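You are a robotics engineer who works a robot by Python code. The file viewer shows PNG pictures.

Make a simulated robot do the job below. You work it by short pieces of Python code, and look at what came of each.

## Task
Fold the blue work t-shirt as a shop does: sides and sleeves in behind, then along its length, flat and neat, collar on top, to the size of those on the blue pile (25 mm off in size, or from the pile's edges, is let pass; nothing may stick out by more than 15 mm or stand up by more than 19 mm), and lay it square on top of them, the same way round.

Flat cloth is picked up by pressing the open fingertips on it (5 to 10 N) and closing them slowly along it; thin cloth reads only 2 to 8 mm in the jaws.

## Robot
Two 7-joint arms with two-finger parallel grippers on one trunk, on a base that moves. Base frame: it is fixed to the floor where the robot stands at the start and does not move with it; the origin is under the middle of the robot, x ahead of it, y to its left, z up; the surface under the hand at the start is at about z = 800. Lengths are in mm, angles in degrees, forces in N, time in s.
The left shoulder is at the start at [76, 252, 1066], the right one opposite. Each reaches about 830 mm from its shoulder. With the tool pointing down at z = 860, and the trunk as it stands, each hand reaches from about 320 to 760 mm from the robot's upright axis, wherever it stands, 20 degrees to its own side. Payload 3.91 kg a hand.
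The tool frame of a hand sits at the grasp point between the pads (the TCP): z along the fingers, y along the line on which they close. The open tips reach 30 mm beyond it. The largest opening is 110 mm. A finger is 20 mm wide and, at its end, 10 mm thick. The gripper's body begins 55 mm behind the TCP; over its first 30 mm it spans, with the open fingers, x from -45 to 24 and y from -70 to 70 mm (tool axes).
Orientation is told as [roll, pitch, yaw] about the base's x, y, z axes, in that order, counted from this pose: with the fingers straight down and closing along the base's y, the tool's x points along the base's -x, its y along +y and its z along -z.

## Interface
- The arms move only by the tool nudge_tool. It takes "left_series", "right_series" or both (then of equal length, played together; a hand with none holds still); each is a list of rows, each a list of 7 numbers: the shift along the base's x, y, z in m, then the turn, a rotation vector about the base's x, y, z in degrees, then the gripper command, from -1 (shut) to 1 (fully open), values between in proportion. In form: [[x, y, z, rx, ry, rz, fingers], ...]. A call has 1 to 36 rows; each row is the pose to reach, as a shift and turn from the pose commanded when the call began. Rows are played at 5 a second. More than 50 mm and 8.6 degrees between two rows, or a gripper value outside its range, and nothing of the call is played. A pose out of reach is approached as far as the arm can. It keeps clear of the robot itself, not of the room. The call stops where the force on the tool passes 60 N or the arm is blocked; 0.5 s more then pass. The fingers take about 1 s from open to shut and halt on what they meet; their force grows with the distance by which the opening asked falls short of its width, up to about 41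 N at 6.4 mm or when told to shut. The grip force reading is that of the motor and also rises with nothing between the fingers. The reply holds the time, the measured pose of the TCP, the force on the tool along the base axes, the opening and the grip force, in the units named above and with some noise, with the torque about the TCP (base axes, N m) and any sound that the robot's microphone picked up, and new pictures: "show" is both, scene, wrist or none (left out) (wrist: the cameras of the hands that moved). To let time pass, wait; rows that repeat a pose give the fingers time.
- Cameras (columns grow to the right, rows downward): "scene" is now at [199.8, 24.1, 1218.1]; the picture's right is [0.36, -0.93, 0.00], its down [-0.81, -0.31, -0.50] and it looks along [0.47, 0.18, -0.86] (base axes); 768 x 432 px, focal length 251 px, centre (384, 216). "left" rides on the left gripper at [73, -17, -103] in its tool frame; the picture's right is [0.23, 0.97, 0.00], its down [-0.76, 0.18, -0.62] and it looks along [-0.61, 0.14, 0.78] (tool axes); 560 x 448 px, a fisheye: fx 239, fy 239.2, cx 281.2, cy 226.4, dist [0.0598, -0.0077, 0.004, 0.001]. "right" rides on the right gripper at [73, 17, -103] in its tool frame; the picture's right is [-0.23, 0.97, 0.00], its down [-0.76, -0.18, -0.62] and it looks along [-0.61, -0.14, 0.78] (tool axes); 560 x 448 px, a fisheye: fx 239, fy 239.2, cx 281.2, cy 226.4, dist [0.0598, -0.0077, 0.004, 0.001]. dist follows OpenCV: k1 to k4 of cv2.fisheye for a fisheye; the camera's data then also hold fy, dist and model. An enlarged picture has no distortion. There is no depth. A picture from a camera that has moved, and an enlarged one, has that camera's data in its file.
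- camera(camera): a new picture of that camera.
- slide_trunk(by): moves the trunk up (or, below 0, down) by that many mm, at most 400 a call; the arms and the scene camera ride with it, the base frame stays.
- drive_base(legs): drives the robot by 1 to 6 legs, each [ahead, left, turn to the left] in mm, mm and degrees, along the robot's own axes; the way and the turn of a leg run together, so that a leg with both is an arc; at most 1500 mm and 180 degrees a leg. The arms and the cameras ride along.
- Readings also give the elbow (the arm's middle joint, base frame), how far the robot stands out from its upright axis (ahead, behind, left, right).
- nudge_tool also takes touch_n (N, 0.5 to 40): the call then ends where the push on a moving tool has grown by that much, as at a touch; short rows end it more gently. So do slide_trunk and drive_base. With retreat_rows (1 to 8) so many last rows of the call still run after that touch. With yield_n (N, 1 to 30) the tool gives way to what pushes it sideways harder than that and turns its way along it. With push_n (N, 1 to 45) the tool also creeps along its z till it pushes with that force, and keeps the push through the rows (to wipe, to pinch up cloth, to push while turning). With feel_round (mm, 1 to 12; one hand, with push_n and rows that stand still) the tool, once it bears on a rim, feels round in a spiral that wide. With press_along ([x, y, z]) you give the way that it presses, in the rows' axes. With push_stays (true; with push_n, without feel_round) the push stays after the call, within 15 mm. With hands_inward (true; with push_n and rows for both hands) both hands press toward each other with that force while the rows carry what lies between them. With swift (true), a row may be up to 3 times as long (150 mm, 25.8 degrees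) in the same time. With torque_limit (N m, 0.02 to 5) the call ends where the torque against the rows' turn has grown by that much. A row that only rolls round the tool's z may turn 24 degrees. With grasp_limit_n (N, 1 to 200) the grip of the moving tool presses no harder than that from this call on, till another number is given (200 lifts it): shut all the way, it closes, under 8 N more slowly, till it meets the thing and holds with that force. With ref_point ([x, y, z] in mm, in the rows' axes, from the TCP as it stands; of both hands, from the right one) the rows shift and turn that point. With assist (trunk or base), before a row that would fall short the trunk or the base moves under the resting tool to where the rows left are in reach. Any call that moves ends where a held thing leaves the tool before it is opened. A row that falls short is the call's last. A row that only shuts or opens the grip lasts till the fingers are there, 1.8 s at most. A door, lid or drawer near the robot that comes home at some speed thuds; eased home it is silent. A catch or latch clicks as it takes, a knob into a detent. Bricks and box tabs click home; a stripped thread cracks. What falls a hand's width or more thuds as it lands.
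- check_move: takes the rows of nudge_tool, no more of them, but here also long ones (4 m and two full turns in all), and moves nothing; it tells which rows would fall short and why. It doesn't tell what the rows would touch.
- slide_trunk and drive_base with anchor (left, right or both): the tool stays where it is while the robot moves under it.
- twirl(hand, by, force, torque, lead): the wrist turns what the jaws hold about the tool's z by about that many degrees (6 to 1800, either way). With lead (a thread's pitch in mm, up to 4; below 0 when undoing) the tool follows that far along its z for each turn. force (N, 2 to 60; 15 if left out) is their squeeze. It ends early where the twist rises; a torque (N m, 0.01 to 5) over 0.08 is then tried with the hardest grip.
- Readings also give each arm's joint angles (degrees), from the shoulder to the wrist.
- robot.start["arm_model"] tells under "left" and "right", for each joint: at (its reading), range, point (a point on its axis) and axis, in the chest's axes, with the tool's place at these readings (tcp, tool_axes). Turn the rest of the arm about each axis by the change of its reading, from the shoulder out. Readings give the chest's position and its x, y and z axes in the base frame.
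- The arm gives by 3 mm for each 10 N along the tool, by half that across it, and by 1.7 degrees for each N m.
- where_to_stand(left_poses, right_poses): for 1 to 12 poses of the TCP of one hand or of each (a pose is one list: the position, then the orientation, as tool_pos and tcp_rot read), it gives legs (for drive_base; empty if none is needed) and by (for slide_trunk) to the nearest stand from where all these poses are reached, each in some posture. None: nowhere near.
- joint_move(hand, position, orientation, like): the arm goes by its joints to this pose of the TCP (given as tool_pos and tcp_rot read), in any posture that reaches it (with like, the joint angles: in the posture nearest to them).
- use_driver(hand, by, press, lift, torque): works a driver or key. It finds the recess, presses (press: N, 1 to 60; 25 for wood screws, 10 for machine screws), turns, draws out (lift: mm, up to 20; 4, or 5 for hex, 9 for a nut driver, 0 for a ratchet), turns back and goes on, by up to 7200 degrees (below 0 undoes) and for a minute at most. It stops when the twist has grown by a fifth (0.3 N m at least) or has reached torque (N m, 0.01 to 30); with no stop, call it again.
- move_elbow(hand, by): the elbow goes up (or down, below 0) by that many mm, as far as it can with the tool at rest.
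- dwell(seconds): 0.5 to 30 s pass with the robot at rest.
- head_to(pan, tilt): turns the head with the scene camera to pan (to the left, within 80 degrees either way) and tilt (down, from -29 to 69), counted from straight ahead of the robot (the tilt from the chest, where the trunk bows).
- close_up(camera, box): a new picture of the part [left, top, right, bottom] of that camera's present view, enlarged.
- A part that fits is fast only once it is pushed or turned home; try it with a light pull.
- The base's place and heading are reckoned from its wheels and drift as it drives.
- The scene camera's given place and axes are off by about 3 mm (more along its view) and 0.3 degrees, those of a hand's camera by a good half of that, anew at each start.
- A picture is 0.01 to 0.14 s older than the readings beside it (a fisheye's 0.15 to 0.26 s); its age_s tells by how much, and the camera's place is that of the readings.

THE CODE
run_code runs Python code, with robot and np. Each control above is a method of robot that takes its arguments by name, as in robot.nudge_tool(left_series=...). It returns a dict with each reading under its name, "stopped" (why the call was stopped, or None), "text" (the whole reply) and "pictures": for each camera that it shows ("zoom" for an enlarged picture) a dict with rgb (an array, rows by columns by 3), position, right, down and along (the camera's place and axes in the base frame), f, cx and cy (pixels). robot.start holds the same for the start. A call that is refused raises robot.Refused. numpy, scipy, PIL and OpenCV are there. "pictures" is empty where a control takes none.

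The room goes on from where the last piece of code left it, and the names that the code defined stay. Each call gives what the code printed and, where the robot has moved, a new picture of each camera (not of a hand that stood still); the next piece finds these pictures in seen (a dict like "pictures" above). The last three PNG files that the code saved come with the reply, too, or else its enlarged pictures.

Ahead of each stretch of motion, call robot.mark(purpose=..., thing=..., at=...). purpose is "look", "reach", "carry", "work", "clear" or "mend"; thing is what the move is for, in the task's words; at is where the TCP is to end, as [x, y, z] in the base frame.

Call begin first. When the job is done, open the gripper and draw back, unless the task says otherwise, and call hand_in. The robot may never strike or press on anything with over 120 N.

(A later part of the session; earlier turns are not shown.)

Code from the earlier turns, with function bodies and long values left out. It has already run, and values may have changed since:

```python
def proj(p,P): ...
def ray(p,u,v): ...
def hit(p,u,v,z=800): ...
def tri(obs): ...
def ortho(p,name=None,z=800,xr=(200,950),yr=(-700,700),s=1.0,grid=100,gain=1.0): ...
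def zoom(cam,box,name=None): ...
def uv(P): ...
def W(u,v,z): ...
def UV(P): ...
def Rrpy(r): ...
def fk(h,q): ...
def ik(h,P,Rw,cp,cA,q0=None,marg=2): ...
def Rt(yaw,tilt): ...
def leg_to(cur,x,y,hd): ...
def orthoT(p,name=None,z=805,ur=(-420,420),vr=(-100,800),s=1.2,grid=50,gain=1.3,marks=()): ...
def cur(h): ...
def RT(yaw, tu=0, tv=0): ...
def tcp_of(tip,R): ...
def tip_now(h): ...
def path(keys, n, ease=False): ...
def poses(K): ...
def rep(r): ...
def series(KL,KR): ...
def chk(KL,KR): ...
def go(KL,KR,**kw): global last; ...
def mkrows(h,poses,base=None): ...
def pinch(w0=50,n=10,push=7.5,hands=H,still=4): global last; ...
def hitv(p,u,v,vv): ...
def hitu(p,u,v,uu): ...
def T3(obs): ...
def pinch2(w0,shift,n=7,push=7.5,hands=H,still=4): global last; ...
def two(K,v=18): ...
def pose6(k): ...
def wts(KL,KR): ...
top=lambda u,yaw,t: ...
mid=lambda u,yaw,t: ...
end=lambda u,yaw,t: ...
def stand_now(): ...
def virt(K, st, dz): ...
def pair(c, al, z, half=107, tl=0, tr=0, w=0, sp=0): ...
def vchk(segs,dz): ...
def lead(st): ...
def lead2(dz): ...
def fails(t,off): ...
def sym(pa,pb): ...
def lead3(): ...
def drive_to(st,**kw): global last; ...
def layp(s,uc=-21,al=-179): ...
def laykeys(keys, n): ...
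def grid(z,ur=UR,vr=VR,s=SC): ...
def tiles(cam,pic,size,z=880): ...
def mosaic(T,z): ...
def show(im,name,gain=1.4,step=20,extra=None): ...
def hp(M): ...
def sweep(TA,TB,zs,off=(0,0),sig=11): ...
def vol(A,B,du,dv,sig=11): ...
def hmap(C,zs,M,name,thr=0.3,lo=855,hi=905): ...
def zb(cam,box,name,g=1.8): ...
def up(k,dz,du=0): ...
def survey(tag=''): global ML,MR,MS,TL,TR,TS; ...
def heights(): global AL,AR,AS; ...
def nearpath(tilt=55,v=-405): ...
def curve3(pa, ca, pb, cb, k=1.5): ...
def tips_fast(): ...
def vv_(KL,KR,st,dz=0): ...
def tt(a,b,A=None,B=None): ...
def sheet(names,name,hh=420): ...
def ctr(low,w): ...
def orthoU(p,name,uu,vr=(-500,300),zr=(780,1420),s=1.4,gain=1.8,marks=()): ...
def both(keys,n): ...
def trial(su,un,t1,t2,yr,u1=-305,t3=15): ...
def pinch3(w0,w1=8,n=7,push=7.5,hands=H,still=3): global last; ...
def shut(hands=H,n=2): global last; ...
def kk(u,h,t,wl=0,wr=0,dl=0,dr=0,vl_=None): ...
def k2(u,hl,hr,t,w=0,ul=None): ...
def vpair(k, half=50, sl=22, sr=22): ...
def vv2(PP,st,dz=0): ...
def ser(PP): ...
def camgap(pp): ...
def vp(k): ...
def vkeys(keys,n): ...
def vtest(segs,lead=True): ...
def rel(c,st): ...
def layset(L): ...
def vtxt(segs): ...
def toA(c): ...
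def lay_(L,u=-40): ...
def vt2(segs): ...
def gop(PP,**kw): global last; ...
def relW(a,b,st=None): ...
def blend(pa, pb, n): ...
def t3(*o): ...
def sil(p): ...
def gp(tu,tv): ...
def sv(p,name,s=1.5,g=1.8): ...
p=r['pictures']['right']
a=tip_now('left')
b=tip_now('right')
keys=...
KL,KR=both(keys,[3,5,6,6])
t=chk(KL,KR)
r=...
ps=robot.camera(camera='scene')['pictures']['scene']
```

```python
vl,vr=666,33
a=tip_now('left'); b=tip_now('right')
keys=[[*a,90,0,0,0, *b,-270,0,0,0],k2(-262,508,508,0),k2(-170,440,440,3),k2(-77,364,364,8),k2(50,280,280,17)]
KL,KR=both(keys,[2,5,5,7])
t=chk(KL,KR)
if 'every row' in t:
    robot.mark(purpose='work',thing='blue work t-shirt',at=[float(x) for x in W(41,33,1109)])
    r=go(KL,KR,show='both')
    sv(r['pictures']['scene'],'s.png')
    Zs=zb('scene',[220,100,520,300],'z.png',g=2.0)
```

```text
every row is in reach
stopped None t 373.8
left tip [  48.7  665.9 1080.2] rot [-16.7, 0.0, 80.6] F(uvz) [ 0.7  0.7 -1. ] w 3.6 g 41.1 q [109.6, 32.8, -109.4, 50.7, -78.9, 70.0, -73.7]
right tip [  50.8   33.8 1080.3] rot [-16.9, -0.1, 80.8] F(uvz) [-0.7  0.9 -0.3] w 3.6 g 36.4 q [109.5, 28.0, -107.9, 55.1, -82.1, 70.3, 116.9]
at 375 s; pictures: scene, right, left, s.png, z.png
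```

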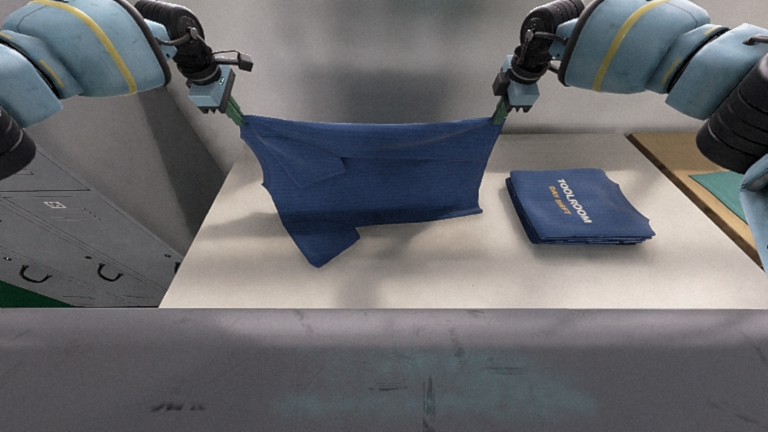

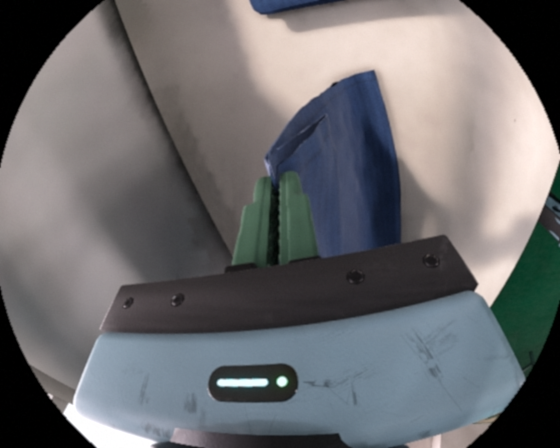

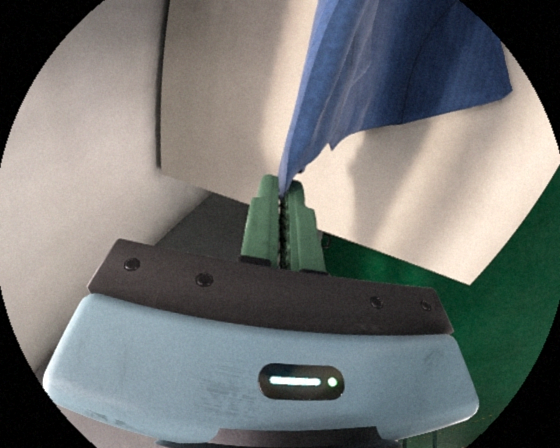

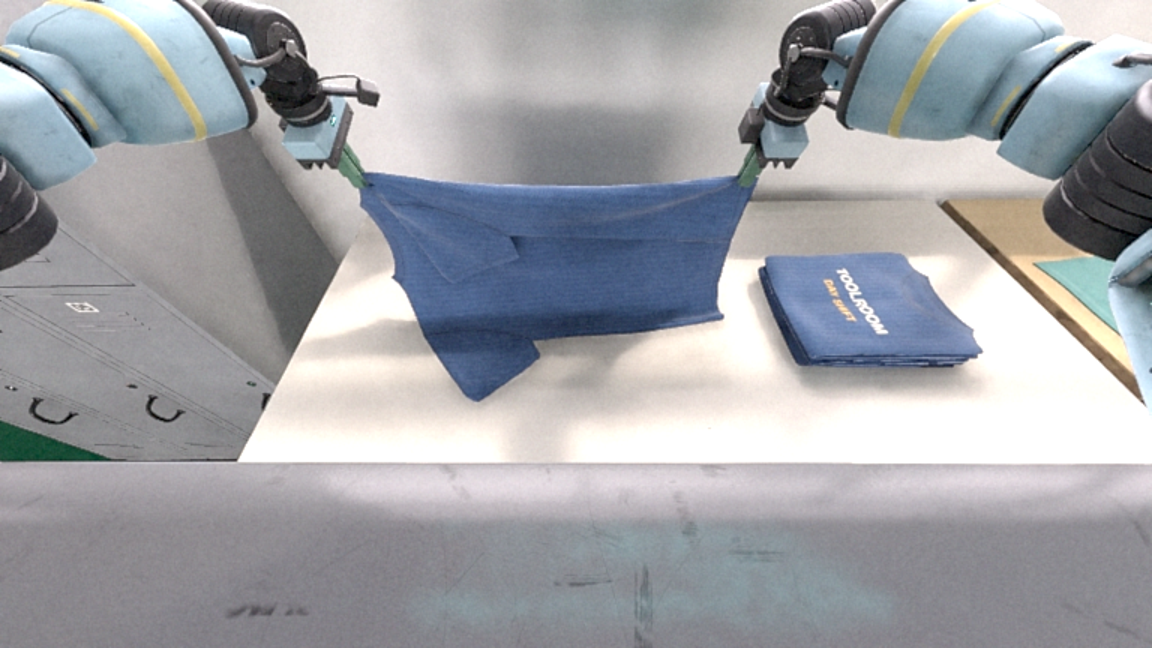

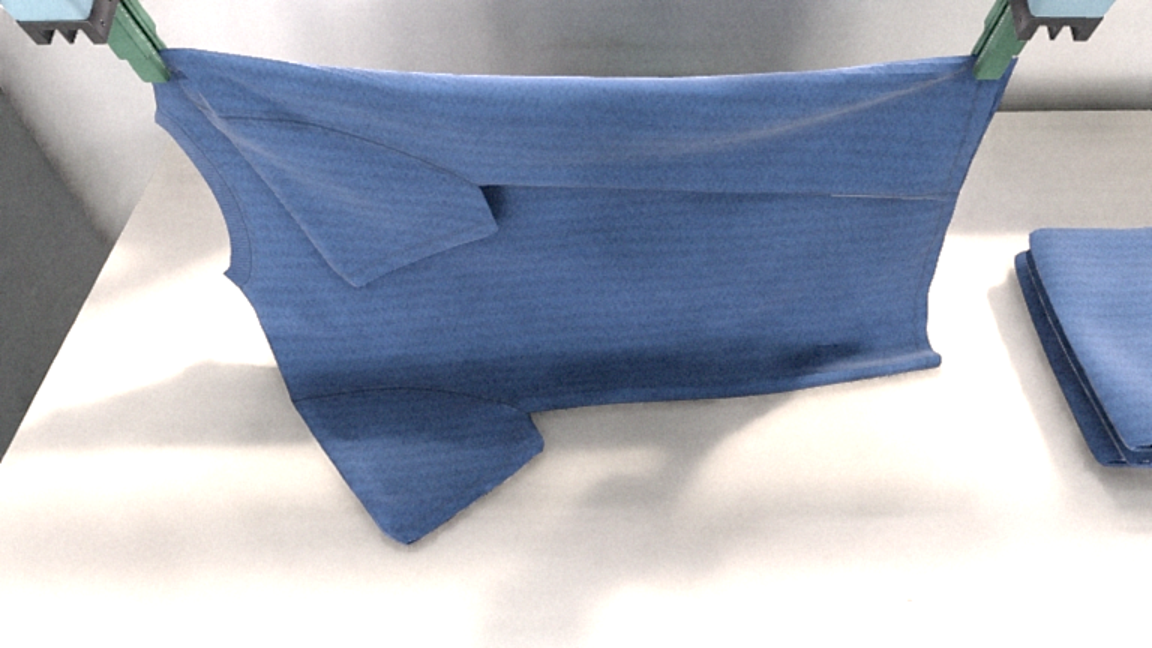

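```python
for q in [(408,544),(542,448),(533,412),(600,405),(700,400),(800,388),(880,376),(941,364),(296,402)]:
    print(q,UV(hit(Zs,q[0]/1.5,q[1]/1.5,802)).round(0))
pr=robot.camera(camera='right')['pictures']['right']
for q in [(374,71),(388,110),(397,160),(401,220),(336,82),(355,75)]:
    print(q,UV(hit(pr,q[0],q[1],802)).round(0))
Za=zb('right',[240,40,440,240],'za.png',g=2.0)
Zl=zb('left',[260,0,540,230],'zl.png',g=1.6)
```

```text
(408, 544) [-213.  493.  802.]
(542, 448) [-116.  385.  802.]
(533, 412) [-76. 396. 802.]
(600, 405) [-67. 333. 802.]
(700, 400) [-61. 237. 802.]
(800, 388) [-46. 138. 802.]
(880, 376) [-31.  58. 802.]
(941, 364) [-16.  -6. 802.]
(296, 402) [-64. 625. 802.]
(374, 71) [-22.  -2. 802.]
(388, 110) [-39.  61. 802.]
(397, 160) [-53. 150. 802.]
(401, 220) [-67. 285. 802.]
(336, 82) [ 38.   9. 802.]
(355, 75) [  7.   1. 802.]
at 375 s; pictures: za.png, zl.png
```

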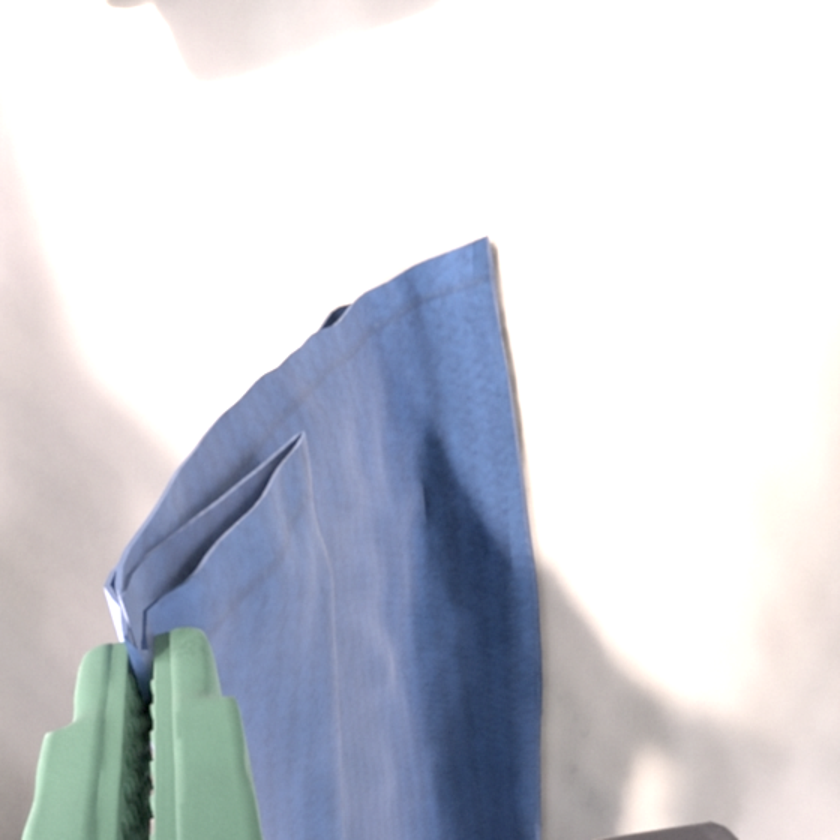

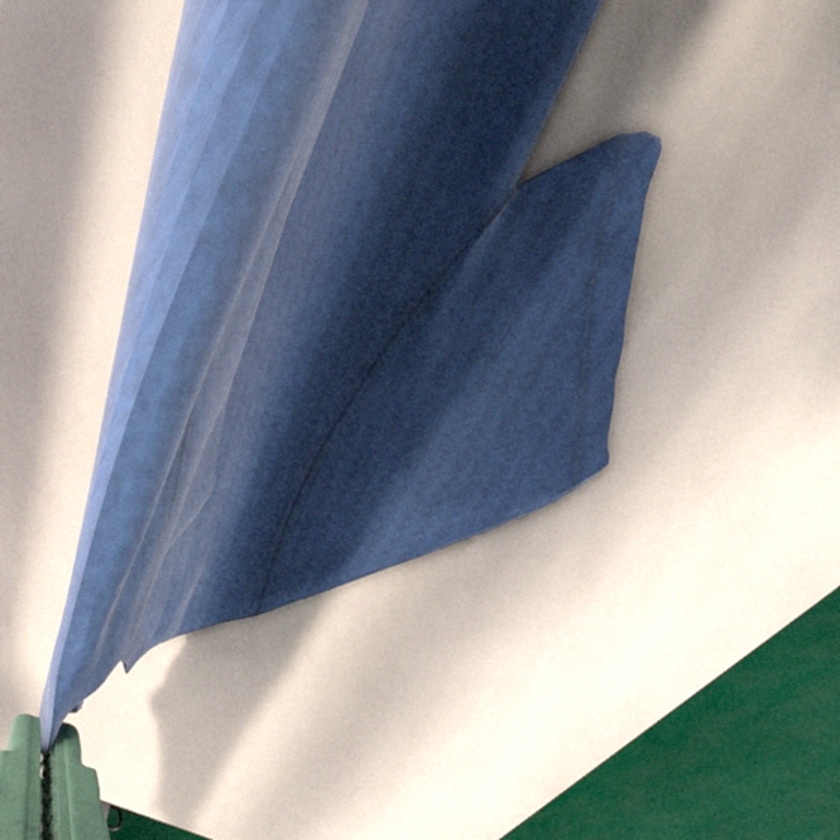

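```python
import linecache
def k3(ul,hl,ur,hr,t,w=0,tl=None): return [ul,vl,800+hl,90,t if tl is None else tl,0,w, ur,vr,800+hr,-270,t,0,w]
a=tip_now('left'); b=tip_now('right')
keys=[[*a,90,17,0,0, *b,-270,17,0,0],k3(98,280,70,262,22,tl=25),k3(90,248,86,243,24,tl=25)]
KL,KR=both(keys,[3,2])
t=chk(KL,KR)
```

```text
every row is in reach
at 375 s; pictures: scene
```

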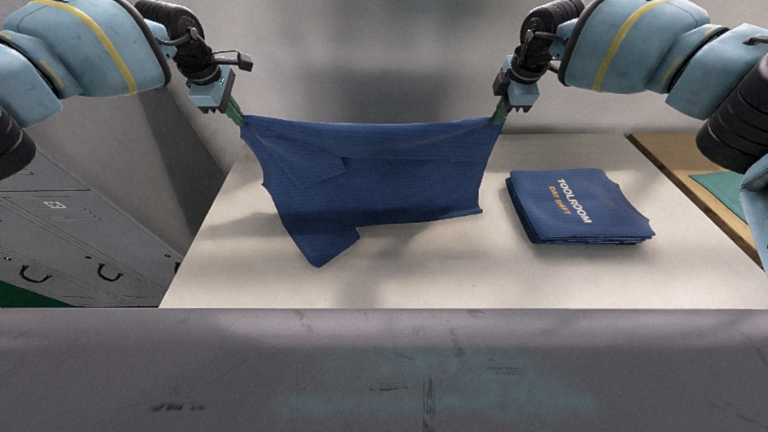

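```python
robot.mark(purpose='work',thing='blue work t-shirt',at=[float(x) for x in W(74,33,1070)])
r=go(KL,KR,show='both')
Zs=zb('scene',[220,100,520,300],'z.png',g=2.0)
Za=zb('right',[240,40,440,240],'za.png',g=2.0)
Zl=zb('left',[240,0,520,230],'zl.png',g=1.6)
```

```text
stopped None t 376.8
left tip [  91.8  666.2 1047.3] rot [-25.3, 0.3, 80.9] F(uvz) [ 0.8  0.9 -0.4] w 3.6 g 40.9 q [103.8, 29.9, -107.9, 44.2, -81.7, 58.4, -75.3]
right tip [  86.    32.5 1043.1] rot [-24.2, 0.2, 81.0] F(uvz) [-0.4  1.1 -0.4] w 3.6 g 36.7 q [104.6, 26.0, -108.3, 50.9, -86.6, 59.8, 116.6]
at 377 s; pictures: scene, right, left, z.png, za.png, zl.png
```

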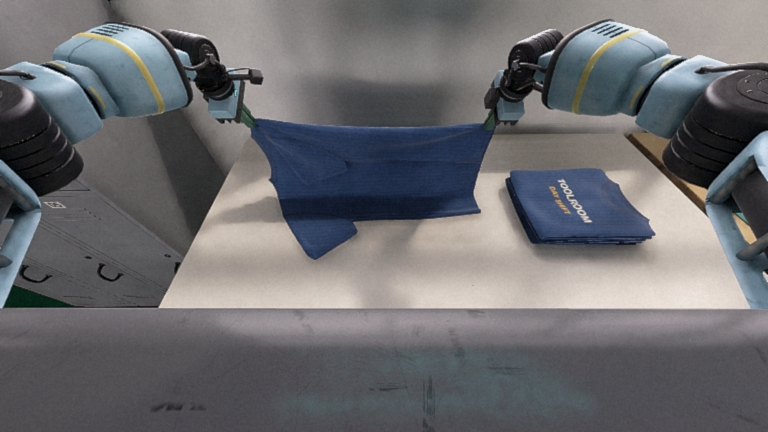

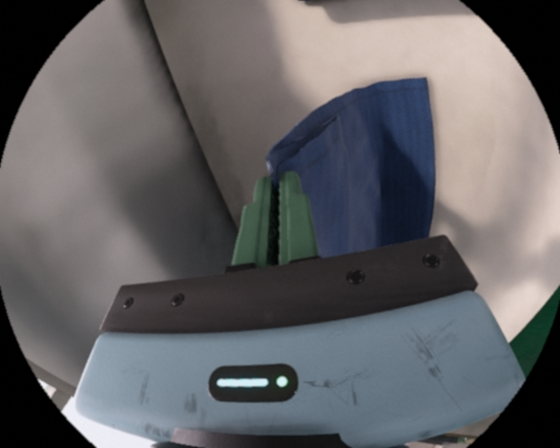

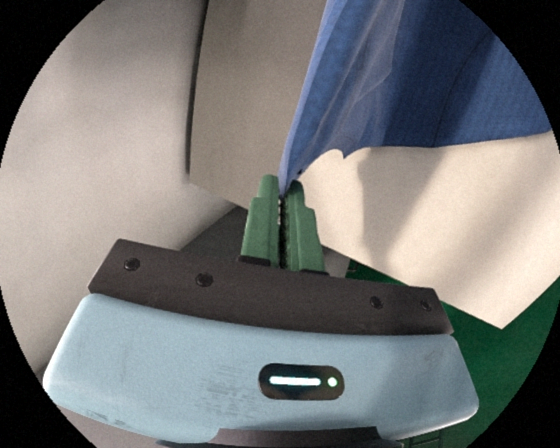

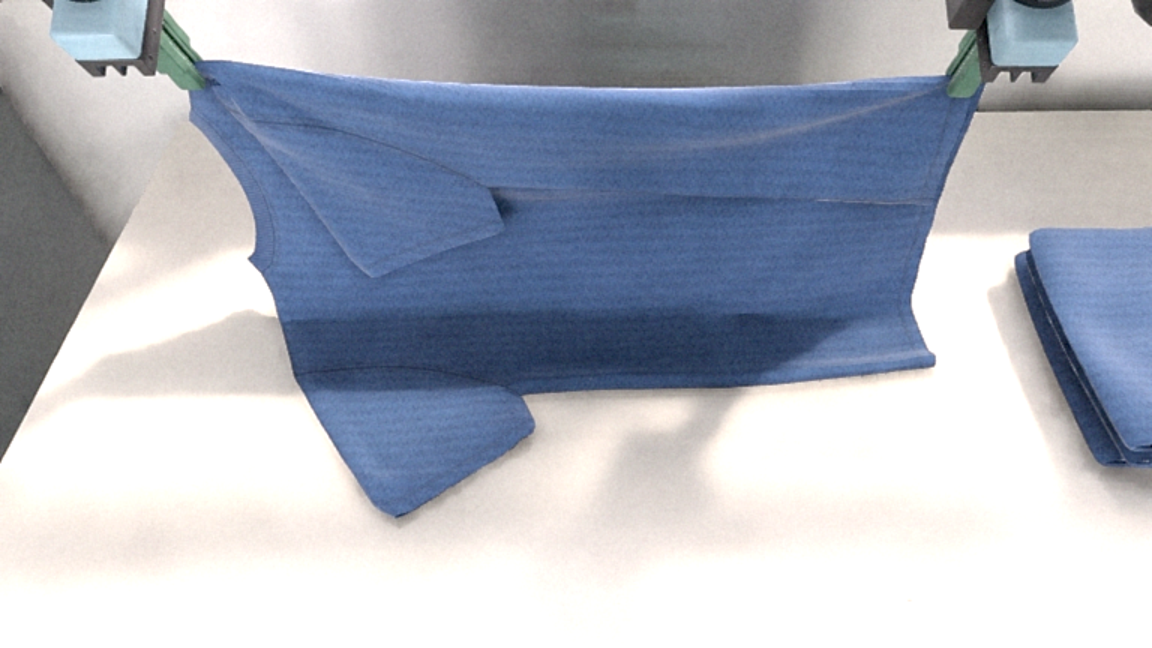

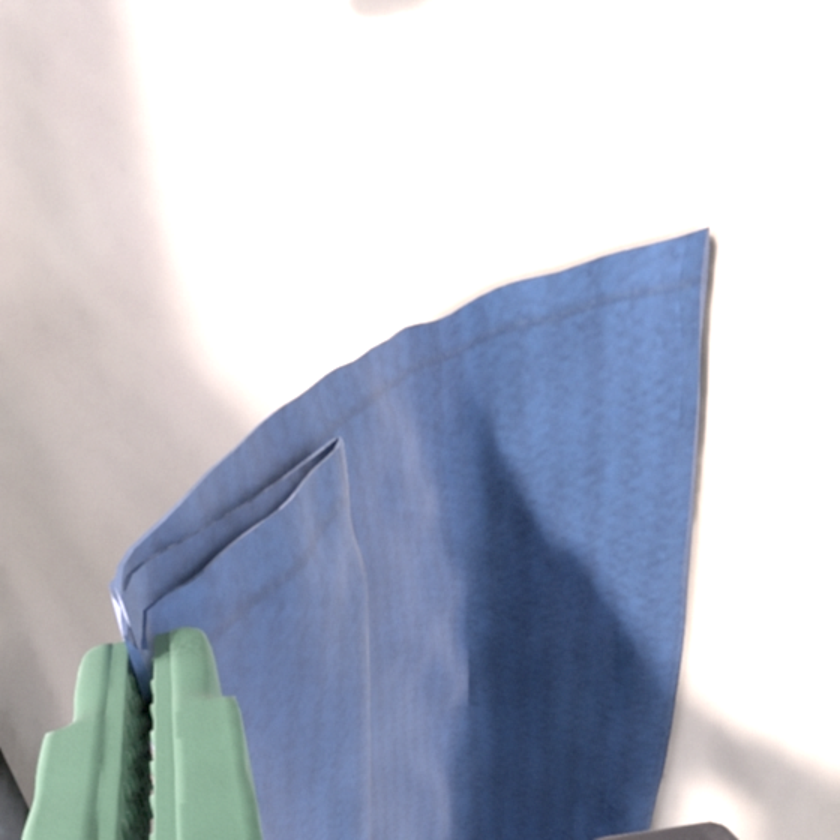

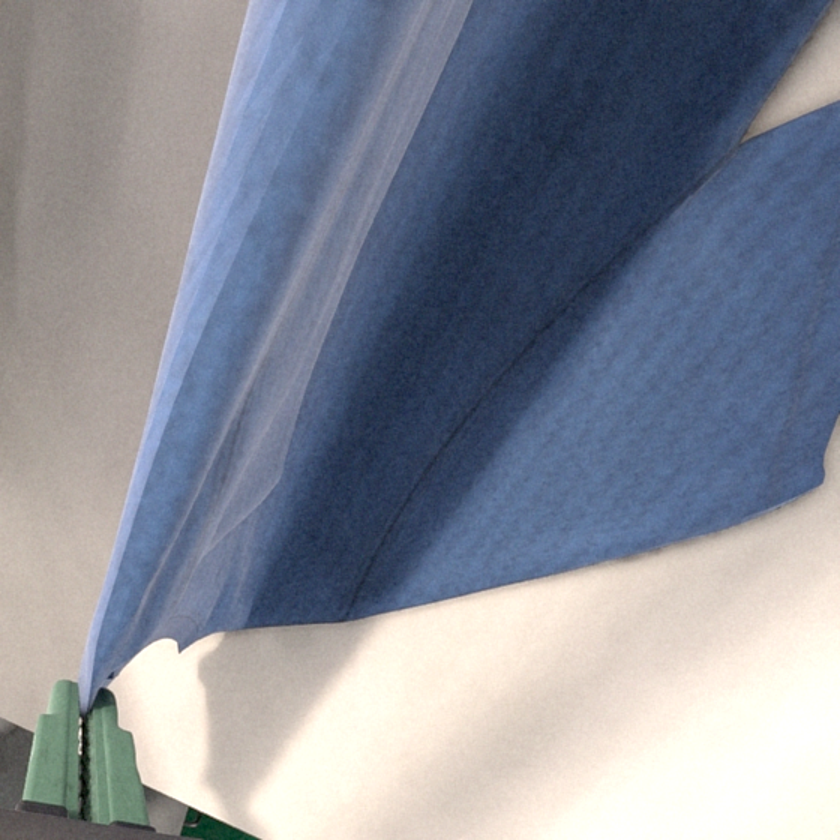

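```python
for q in [(397,517),(534,428),(522,395),(600,390),(700,388),(800,381),(880,372),(935,365),(297,376)]:
    print(q,UV(hit(Zs,q[0]/1.5,q[1]/1.5,802)).round(0))
for q in [(708,230),(700,450),(685,650),(660,800),(600,258),(500,290)]:
    print('r',q,UV(hit(Za,q[0]/1.5,q[1]/1.5,804)).round(0))
tt((708,230),(935,360),Za,Zs)
tt((345,620),(297,376),Zl,Zs); tt((742,143),(522,395),Zl,Zs); tt((180,652),(249,259),Zl,Zs)
```

```text
(397, 517) [-187.  506.  802.]
(534, 428) [-94. 394. 802.]
(522, 395) [-55. 408. 802.]
(600, 390) [-49. 333. 802.]
(700, 388) [-46. 236. 802.]
(800, 381) [-38. 137. 802.]
(880, 372) [-26.  57. 802.]
(935, 365) [-17.   0. 802.]
(297, 376) [-33. 632. 802.]
r (708, 230) [-23.   2. 804.]
r (700, 450) [-35.  74. 804.]
r (685, 650) [-47. 162. 804.]
r (660, 800) [-52. 252. 804.]
r (600, 258) [  8.   4. 804.]
r (500, 290) [ 40.   7. 804.]
(708, 230) (935, 360) (array([-21.2,   2.8, 813.5]), array([2., 2.]))
(345, 620) (297, 376) (array([-33. , 633.1, 802.1]), array([1.5, 1.5]))
(742, 143) (522, 395) (array([-57.5, 410.8, 801.9]), array([3.1, 3.1]))
(180, 652) (249, 259) (array([ 77.9, 692. , 853.8]), array([0.2, 0.2]))
at 377 s; pictures: none, as the robot has not moved
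```

```python
a=tip_now('left'); b=tip_now('right')
keys=[[*a,90,25,0,0, *b,-270,24,0,0],k3(25,203,38,202,19),k3(-52,136,-34,135,14)]
KL,KR=both(keys,[3,5])
t=chk(KL,KR)
if 'every row' in t:
    r=go(KL,KR,show='both')
    Zs=zb('scene',[220,100,520,300],'z.png',g=2.0)
    Za=zb('right',[130,60,400,260],'za.png',g=2.0)
    Zl=zb('left',[100,0,460,260],'zl.png',g=1.6)
```

```text
every row is in reach
stopped None t 379.5
left tip [-51.8 666.7 936.1] rot [-13.9, -0.4, 81.3] F(uvz) [ 0.8  0.8 -0.5] w 3.6 g 40.7 q [104.1, 47.0, -118.1, 81.5, -91.3, 55.7, -53.4]
right tip [-34.1  32.6 934.4] rot [-14.0, -0.1, 80.8] F(uvz) [-0.8  0.9 -0.1] w 3.6 g 36.6 q [102.5, 38.1, -116.3, 79.3, -92.3, 56.9, 134.0]
at 381 s; pictures: scene, right, left, z.png, za.png, zl.png
```

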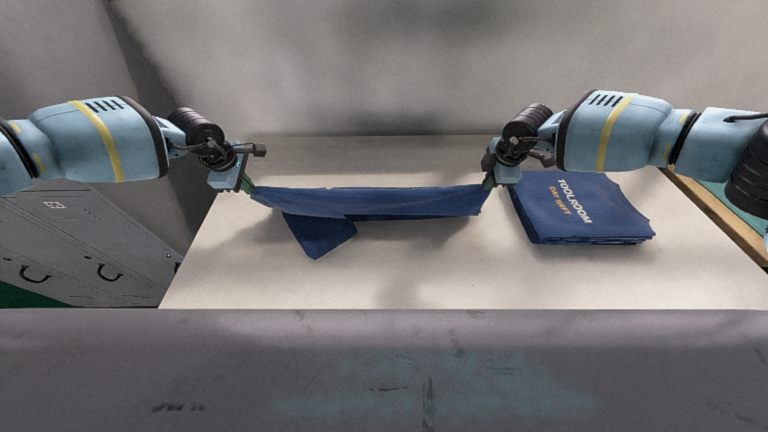

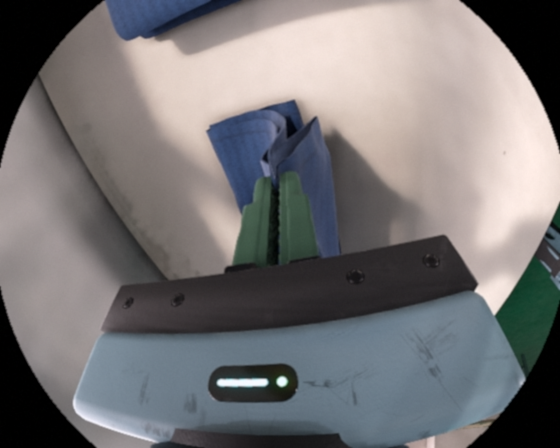

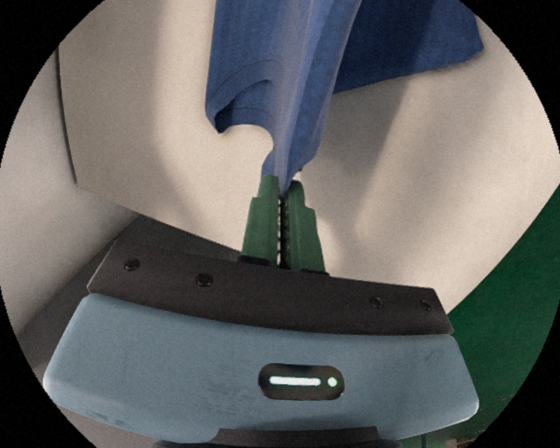

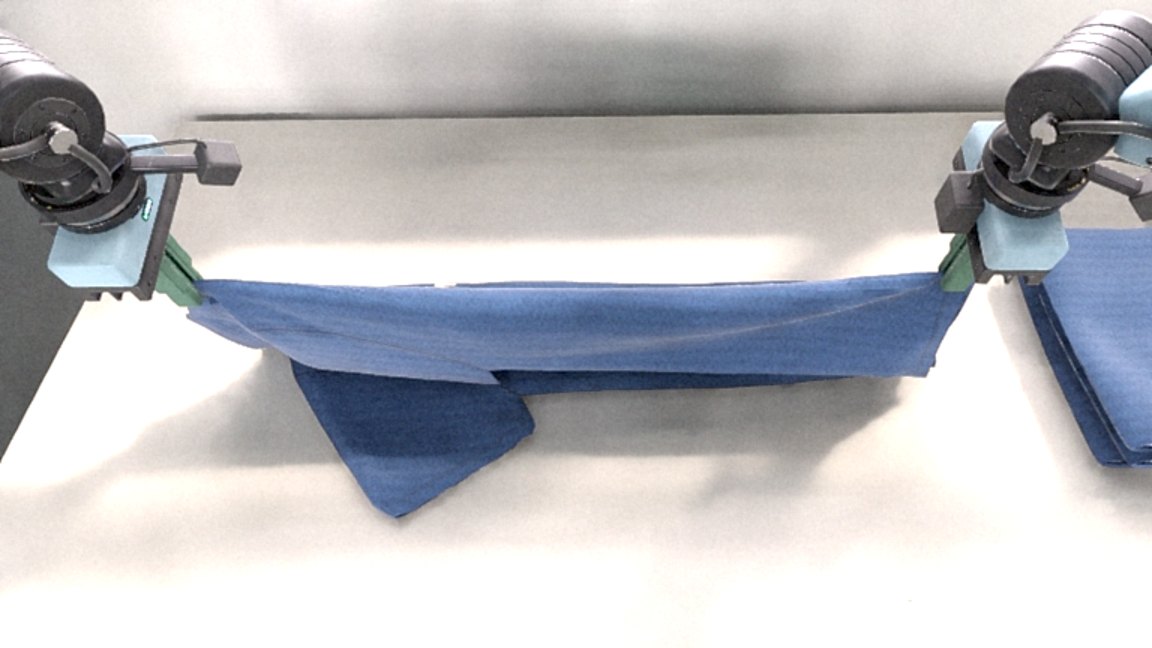

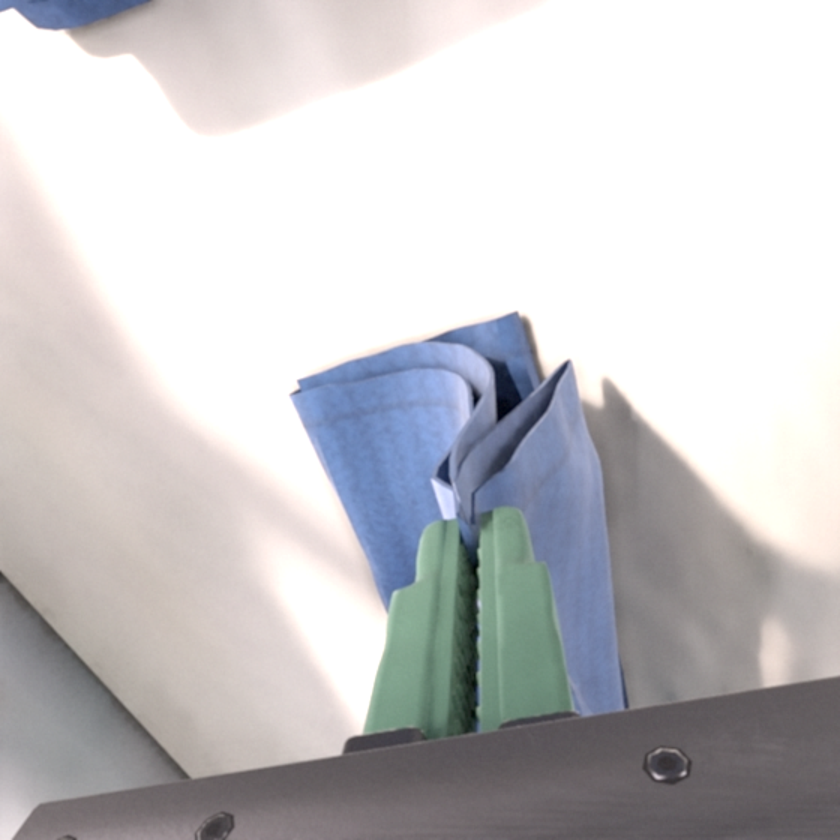

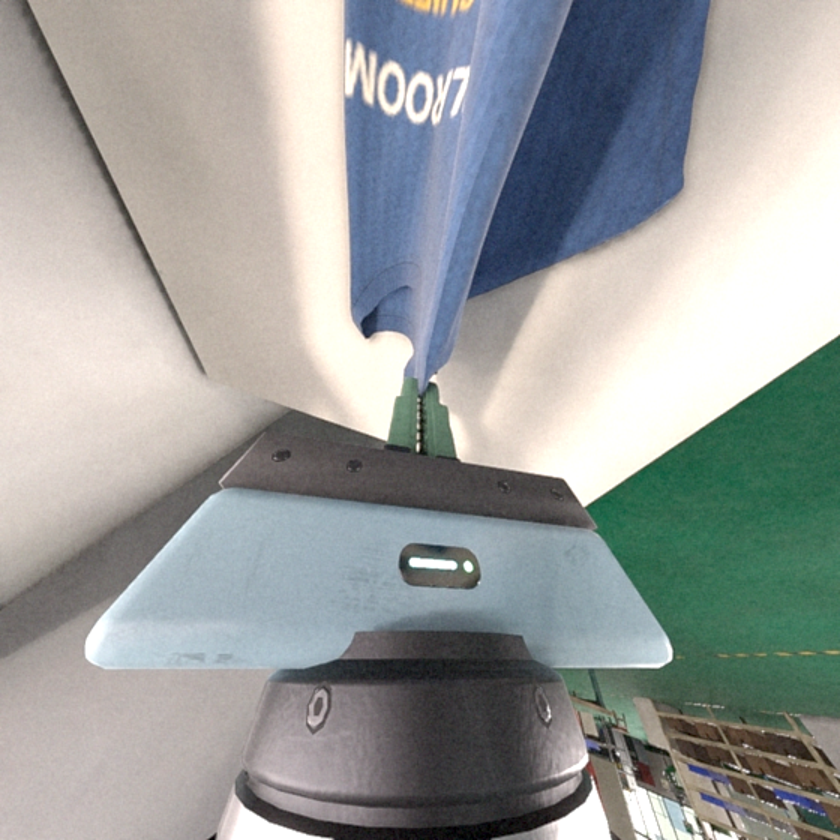

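```python
for z in (806,812,820):
    print(z,'hem',[UV(hit(Za,a/1.5,b/1.5,z))[:2].round(0) for a,b in ((291,394),(330,480),(385,605),(517,313))],'\n   sh',[UV(hit(Zl,a/1.5,b/1.5,z))[:2].round(0) for a,b in ((352,310),(348,200),(344,100),(344,10),(366,338))])
print('scene',[UV(hit(Zs,a/1.5,b/1.5,815))[:2].round(0) for a,b in ((400,284),(500,282),(650,283),(800,282))])
Zl2=zb('left',[170,40,330,180],'zl.png',g=1.6)
```

```text
806 hem [array([91., 16.]), array([90., 61.]), array([ 88., 144.]), array([-24.,   3.])] 
   sh [array([ 75., 662.]), array([ 82., 563.]), array([ 86., 507.]), array([ 85., 470.]), array([ 53., 692.])]
812 hem [array([87., 15.]), array([86., 58.]), array([ 84., 139.]), array([-25.,   2.])] 
   sh [array([ 72., 661.]), array([ 78., 564.]), array([ 82., 509.]), array([ 82., 473.]), array([ 51., 690.])]
820 hem [array([82., 13.]), array([80., 55.]), array([ 79., 133.]), array([-27.,   0.])] 
   sh [array([ 68., 659.]), array([ 74., 565.]), array([ 78., 511.]), array([ 77., 477.]), array([ 47., 687.])]
scene [array([ 81., 547.]), array([ 84., 441.]), array([ 83., 282.]), array([ 85., 123.])]
at 381 s; pictures: zl.png
```

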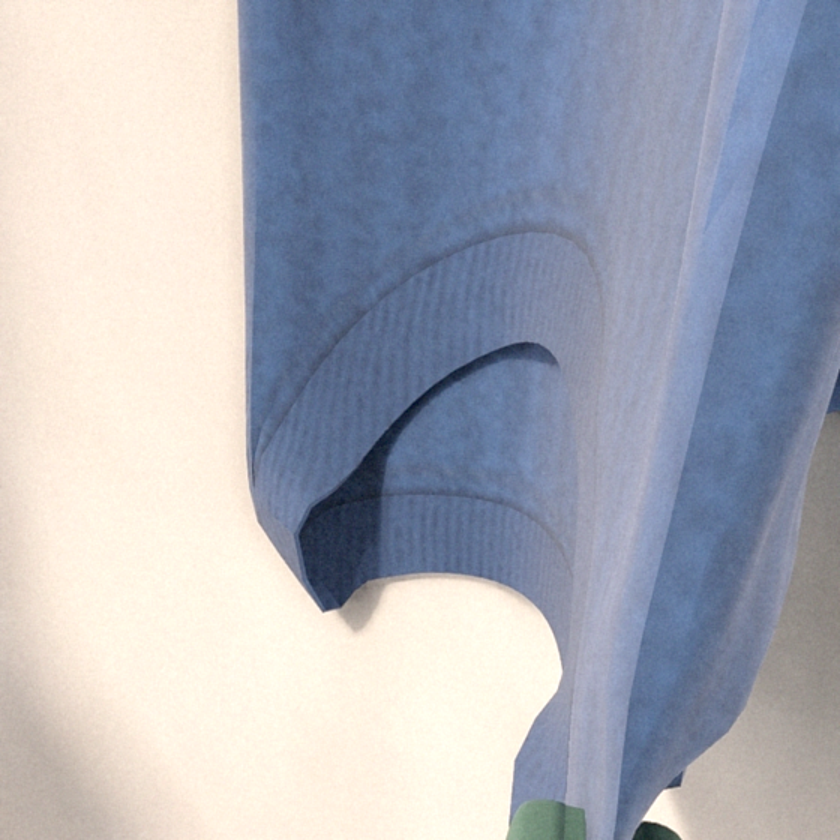

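```python
a=tip_now('left'); b=tip_now('right')
keys=[[*a,90,14,0,0, *b,-270,14,0,0],k3(-62,172,-38,170,13),k3(-84,183,-48,181,12)]
KL,KR=both(keys,[2,2])
t=chk(KL,KR)
if 'every row' in t:
    r=go(KL,KR,show='both')
    Zs=zb('scene',[220,100,520,300],'z.png',g=2.0)
    Za=zb('right',[170,70,370,250],'za.png',g=2.0)
    Zl=zb('left',[140,0,340,190],'zl.png',g=1.6)
```

```text
every row is in reach
stopped None t 382.3
left tip [-84.4 665.4 982.9] rot [-12.3, 0.1, 80.8] F(uvz) [ 1.2  0.8 -1. ] w 3.6 g 41.6 q [111.1, 52.2, -118.9, 91.0, -90.1, 61.5, -51.5]
right tip [-47.5  33.7 980.8] rot [-11.9, -0.1, 80.9] F(uvz) [-0.5  0.7 -0.4] w 3.6 g 36.4 q [107.2, 40.2, -114.8, 83.3, -89.0, 63.2, 133.5]
at 383 s; pictures: scene, right, left, z.png, za.png, zl.png
```

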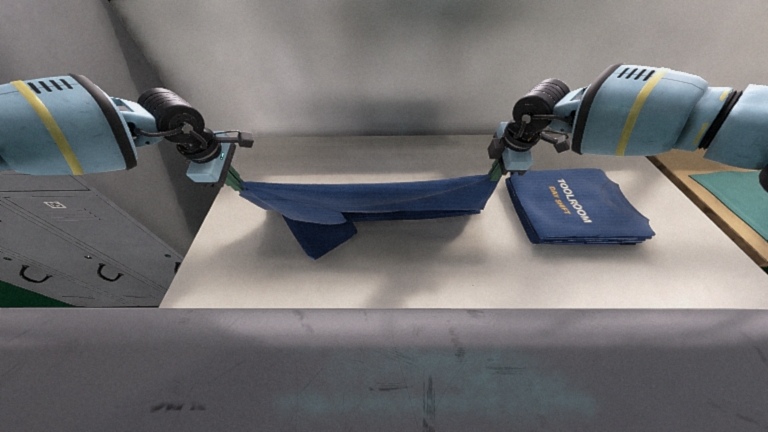

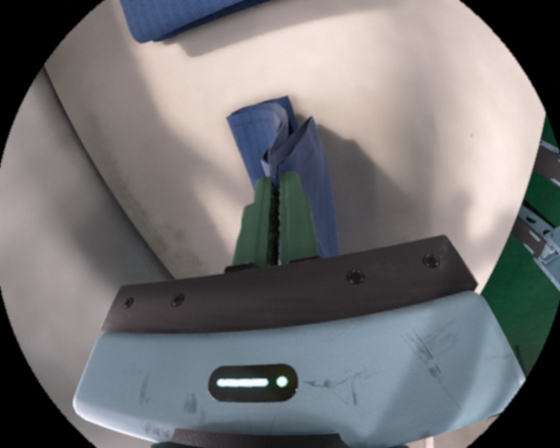

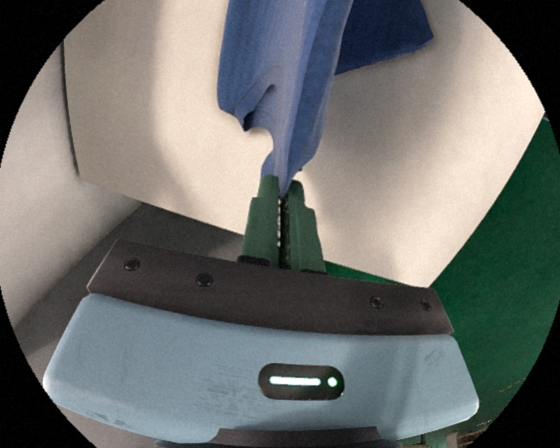

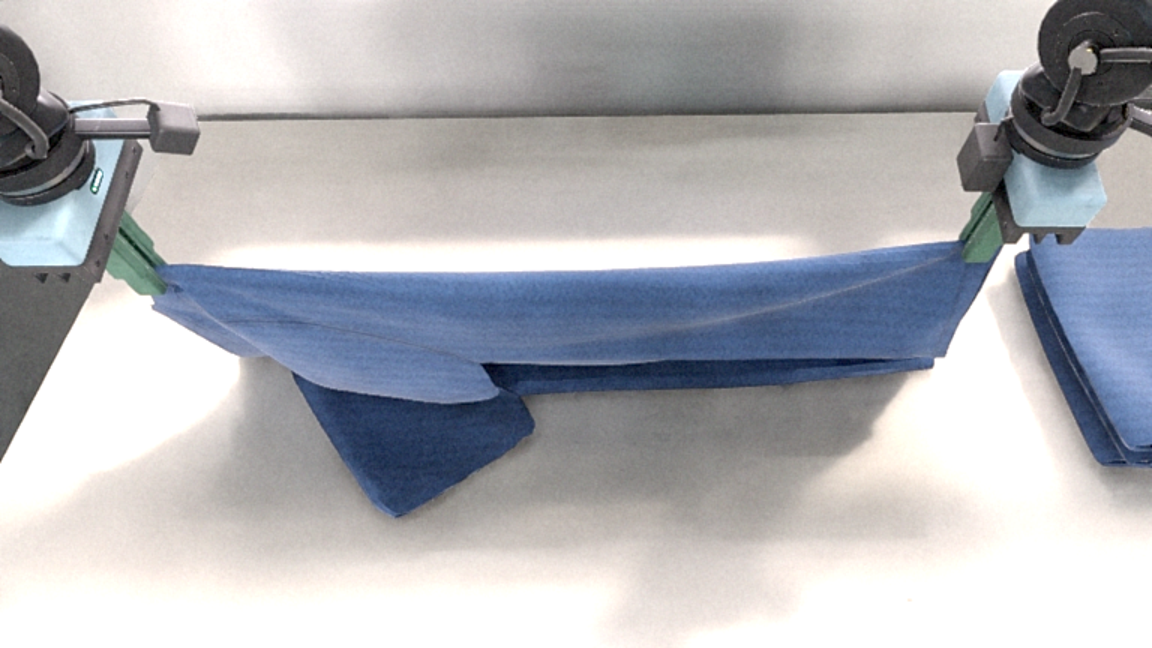

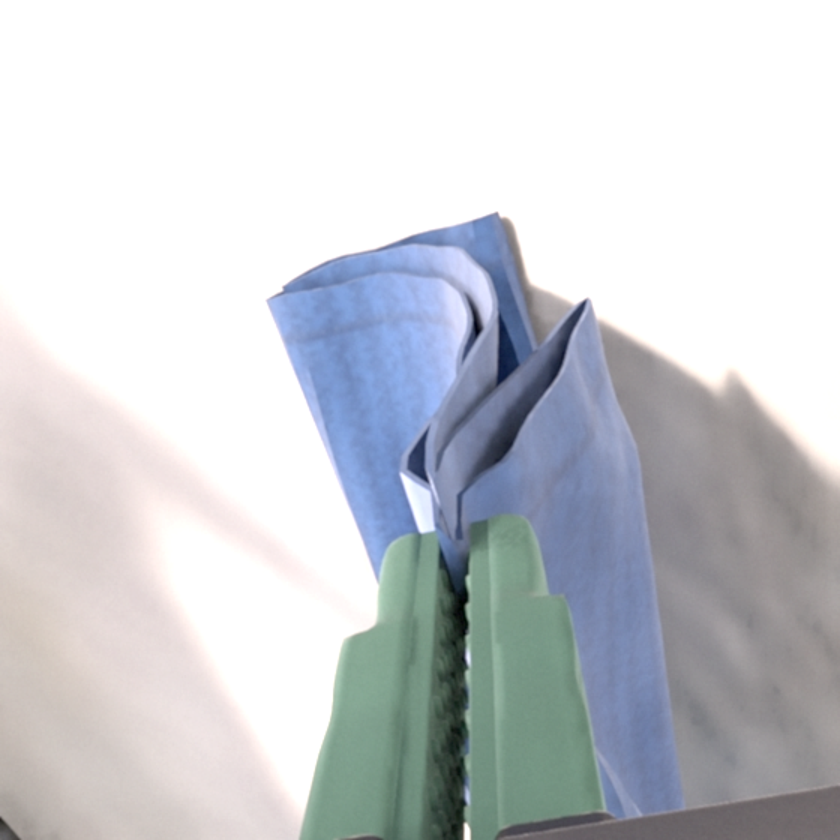

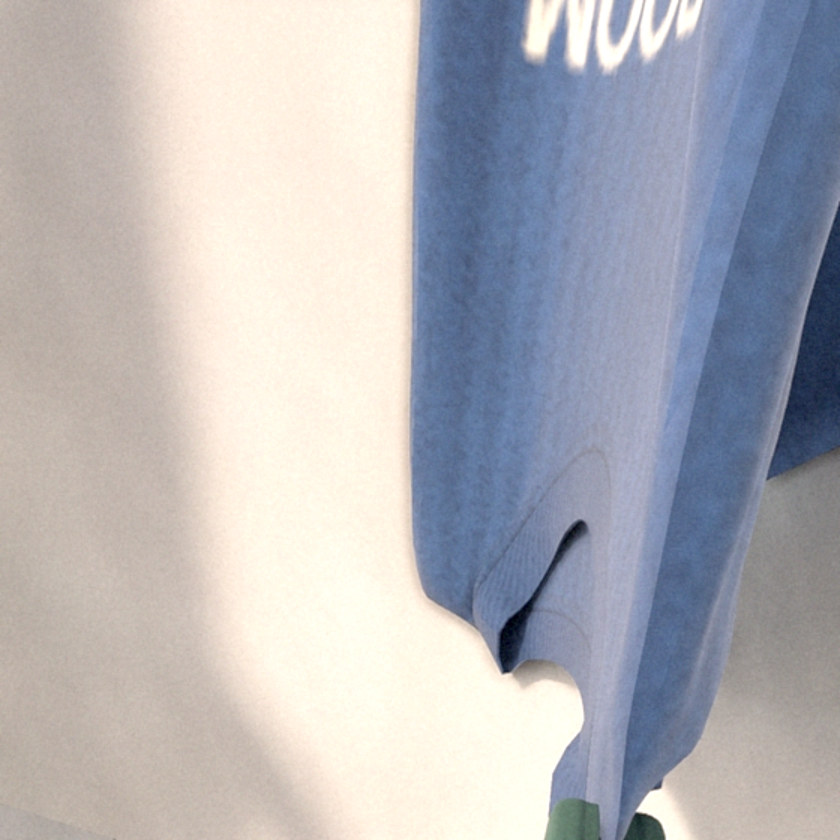

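```python
for z in (806,812,820):
    print(z,'hem',[UV(hit(Za,a/1.5,b/1.5,z))[:2].round(0) for a,b in ((267,300),(320,440),(377,580),(497,213))],'\n   sh',[UV(hit(Zl,a/1.5,b/1.5,z))[:2].round(0) for a,b in ((425,592),(412,500),(413,300),(416,100),(420,5),(503,672),(528,30))])
```

```text
806 hem [array([63., 14.]), array([61., 68.]), array([ 58., 133.]), array([-26.,   4.])] 
   sh [array([ 42., 669.]), array([ 50., 634.]), array([ 52., 571.]), array([ 53., 523.]), array([ 53., 504.]), array([ -0., 694.]), array([ 18., 503.])]
812 hem [array([60., 13.]), array([58., 65.]), array([ 55., 130.]), array([-27.,   3.])] 
   sh [array([ 39., 668.]), array([ 47., 634.]), array([ 49., 572.]), array([ 50., 525.]), array([ 50., 506.]), array([ -2., 692.]), array([ 15., 505.])]
820 hem [array([55., 12.]), array([54., 63.]), array([ 51., 125.]), array([-29.,   2.])] 
   sh [array([ 35., 666.]), array([ 43., 633.]), array([ 45., 572.]), array([ 47., 527.]), array([ 46., 508.]), array([ -5., 689.]), array([ 12., 507.])]
at 383 s; pictures: none, as the robot has not moved
```

```python
a=tip_now('left'); b=tip_now('right')
keys=[[*a,90,12,0,0, *b,-270,12,0,0],k3(-35,226,10,225,17,tl=15),k3(20,254,75,253,22,tl=18),k3(20,254,75,252,22,tl=18),k3(-36,199,25,209,18,tl=15),k3(-92,135,-46,140,14)]
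KL,KR=both(keys,[2,3,1,3,4])
t=chk(KL,KR)
if 'every row' in t:
    r=go(KL,KR,show='both')
    Zs=zb('scene',[220,100,520,300],'z.png',g=2.0)
    Za=zb('right',[150,70,350,250],'za.png',g=2.0)
    Zl=zb('left',[120,0,320,190],'zl.png',g=1.6)
```

```text
every row is in reach
stopped None t 386.1
left tip [-92.1 665.4 935.2] rot [-14.0, 0.1, 80.8] F(uvz) [ 0.9  0.9 -0.6] w 3.6 g 40.6 q [106.2, 52.7, -120.3, 92.4, -96.0, 55.1, -47.7]
right tip [-46.3  32.7 940.8] rot [-14.4, 0.3, 81.0] F(uvz) [-0.5  0.4  0. ] w 3.6 g 36.5 q [103.5, 39.9, -116.5, 83.6, -94.4, 57.4, 136.7]
at 388 s; pictures: scene, right, left, z.png, za.png, zl.png
```

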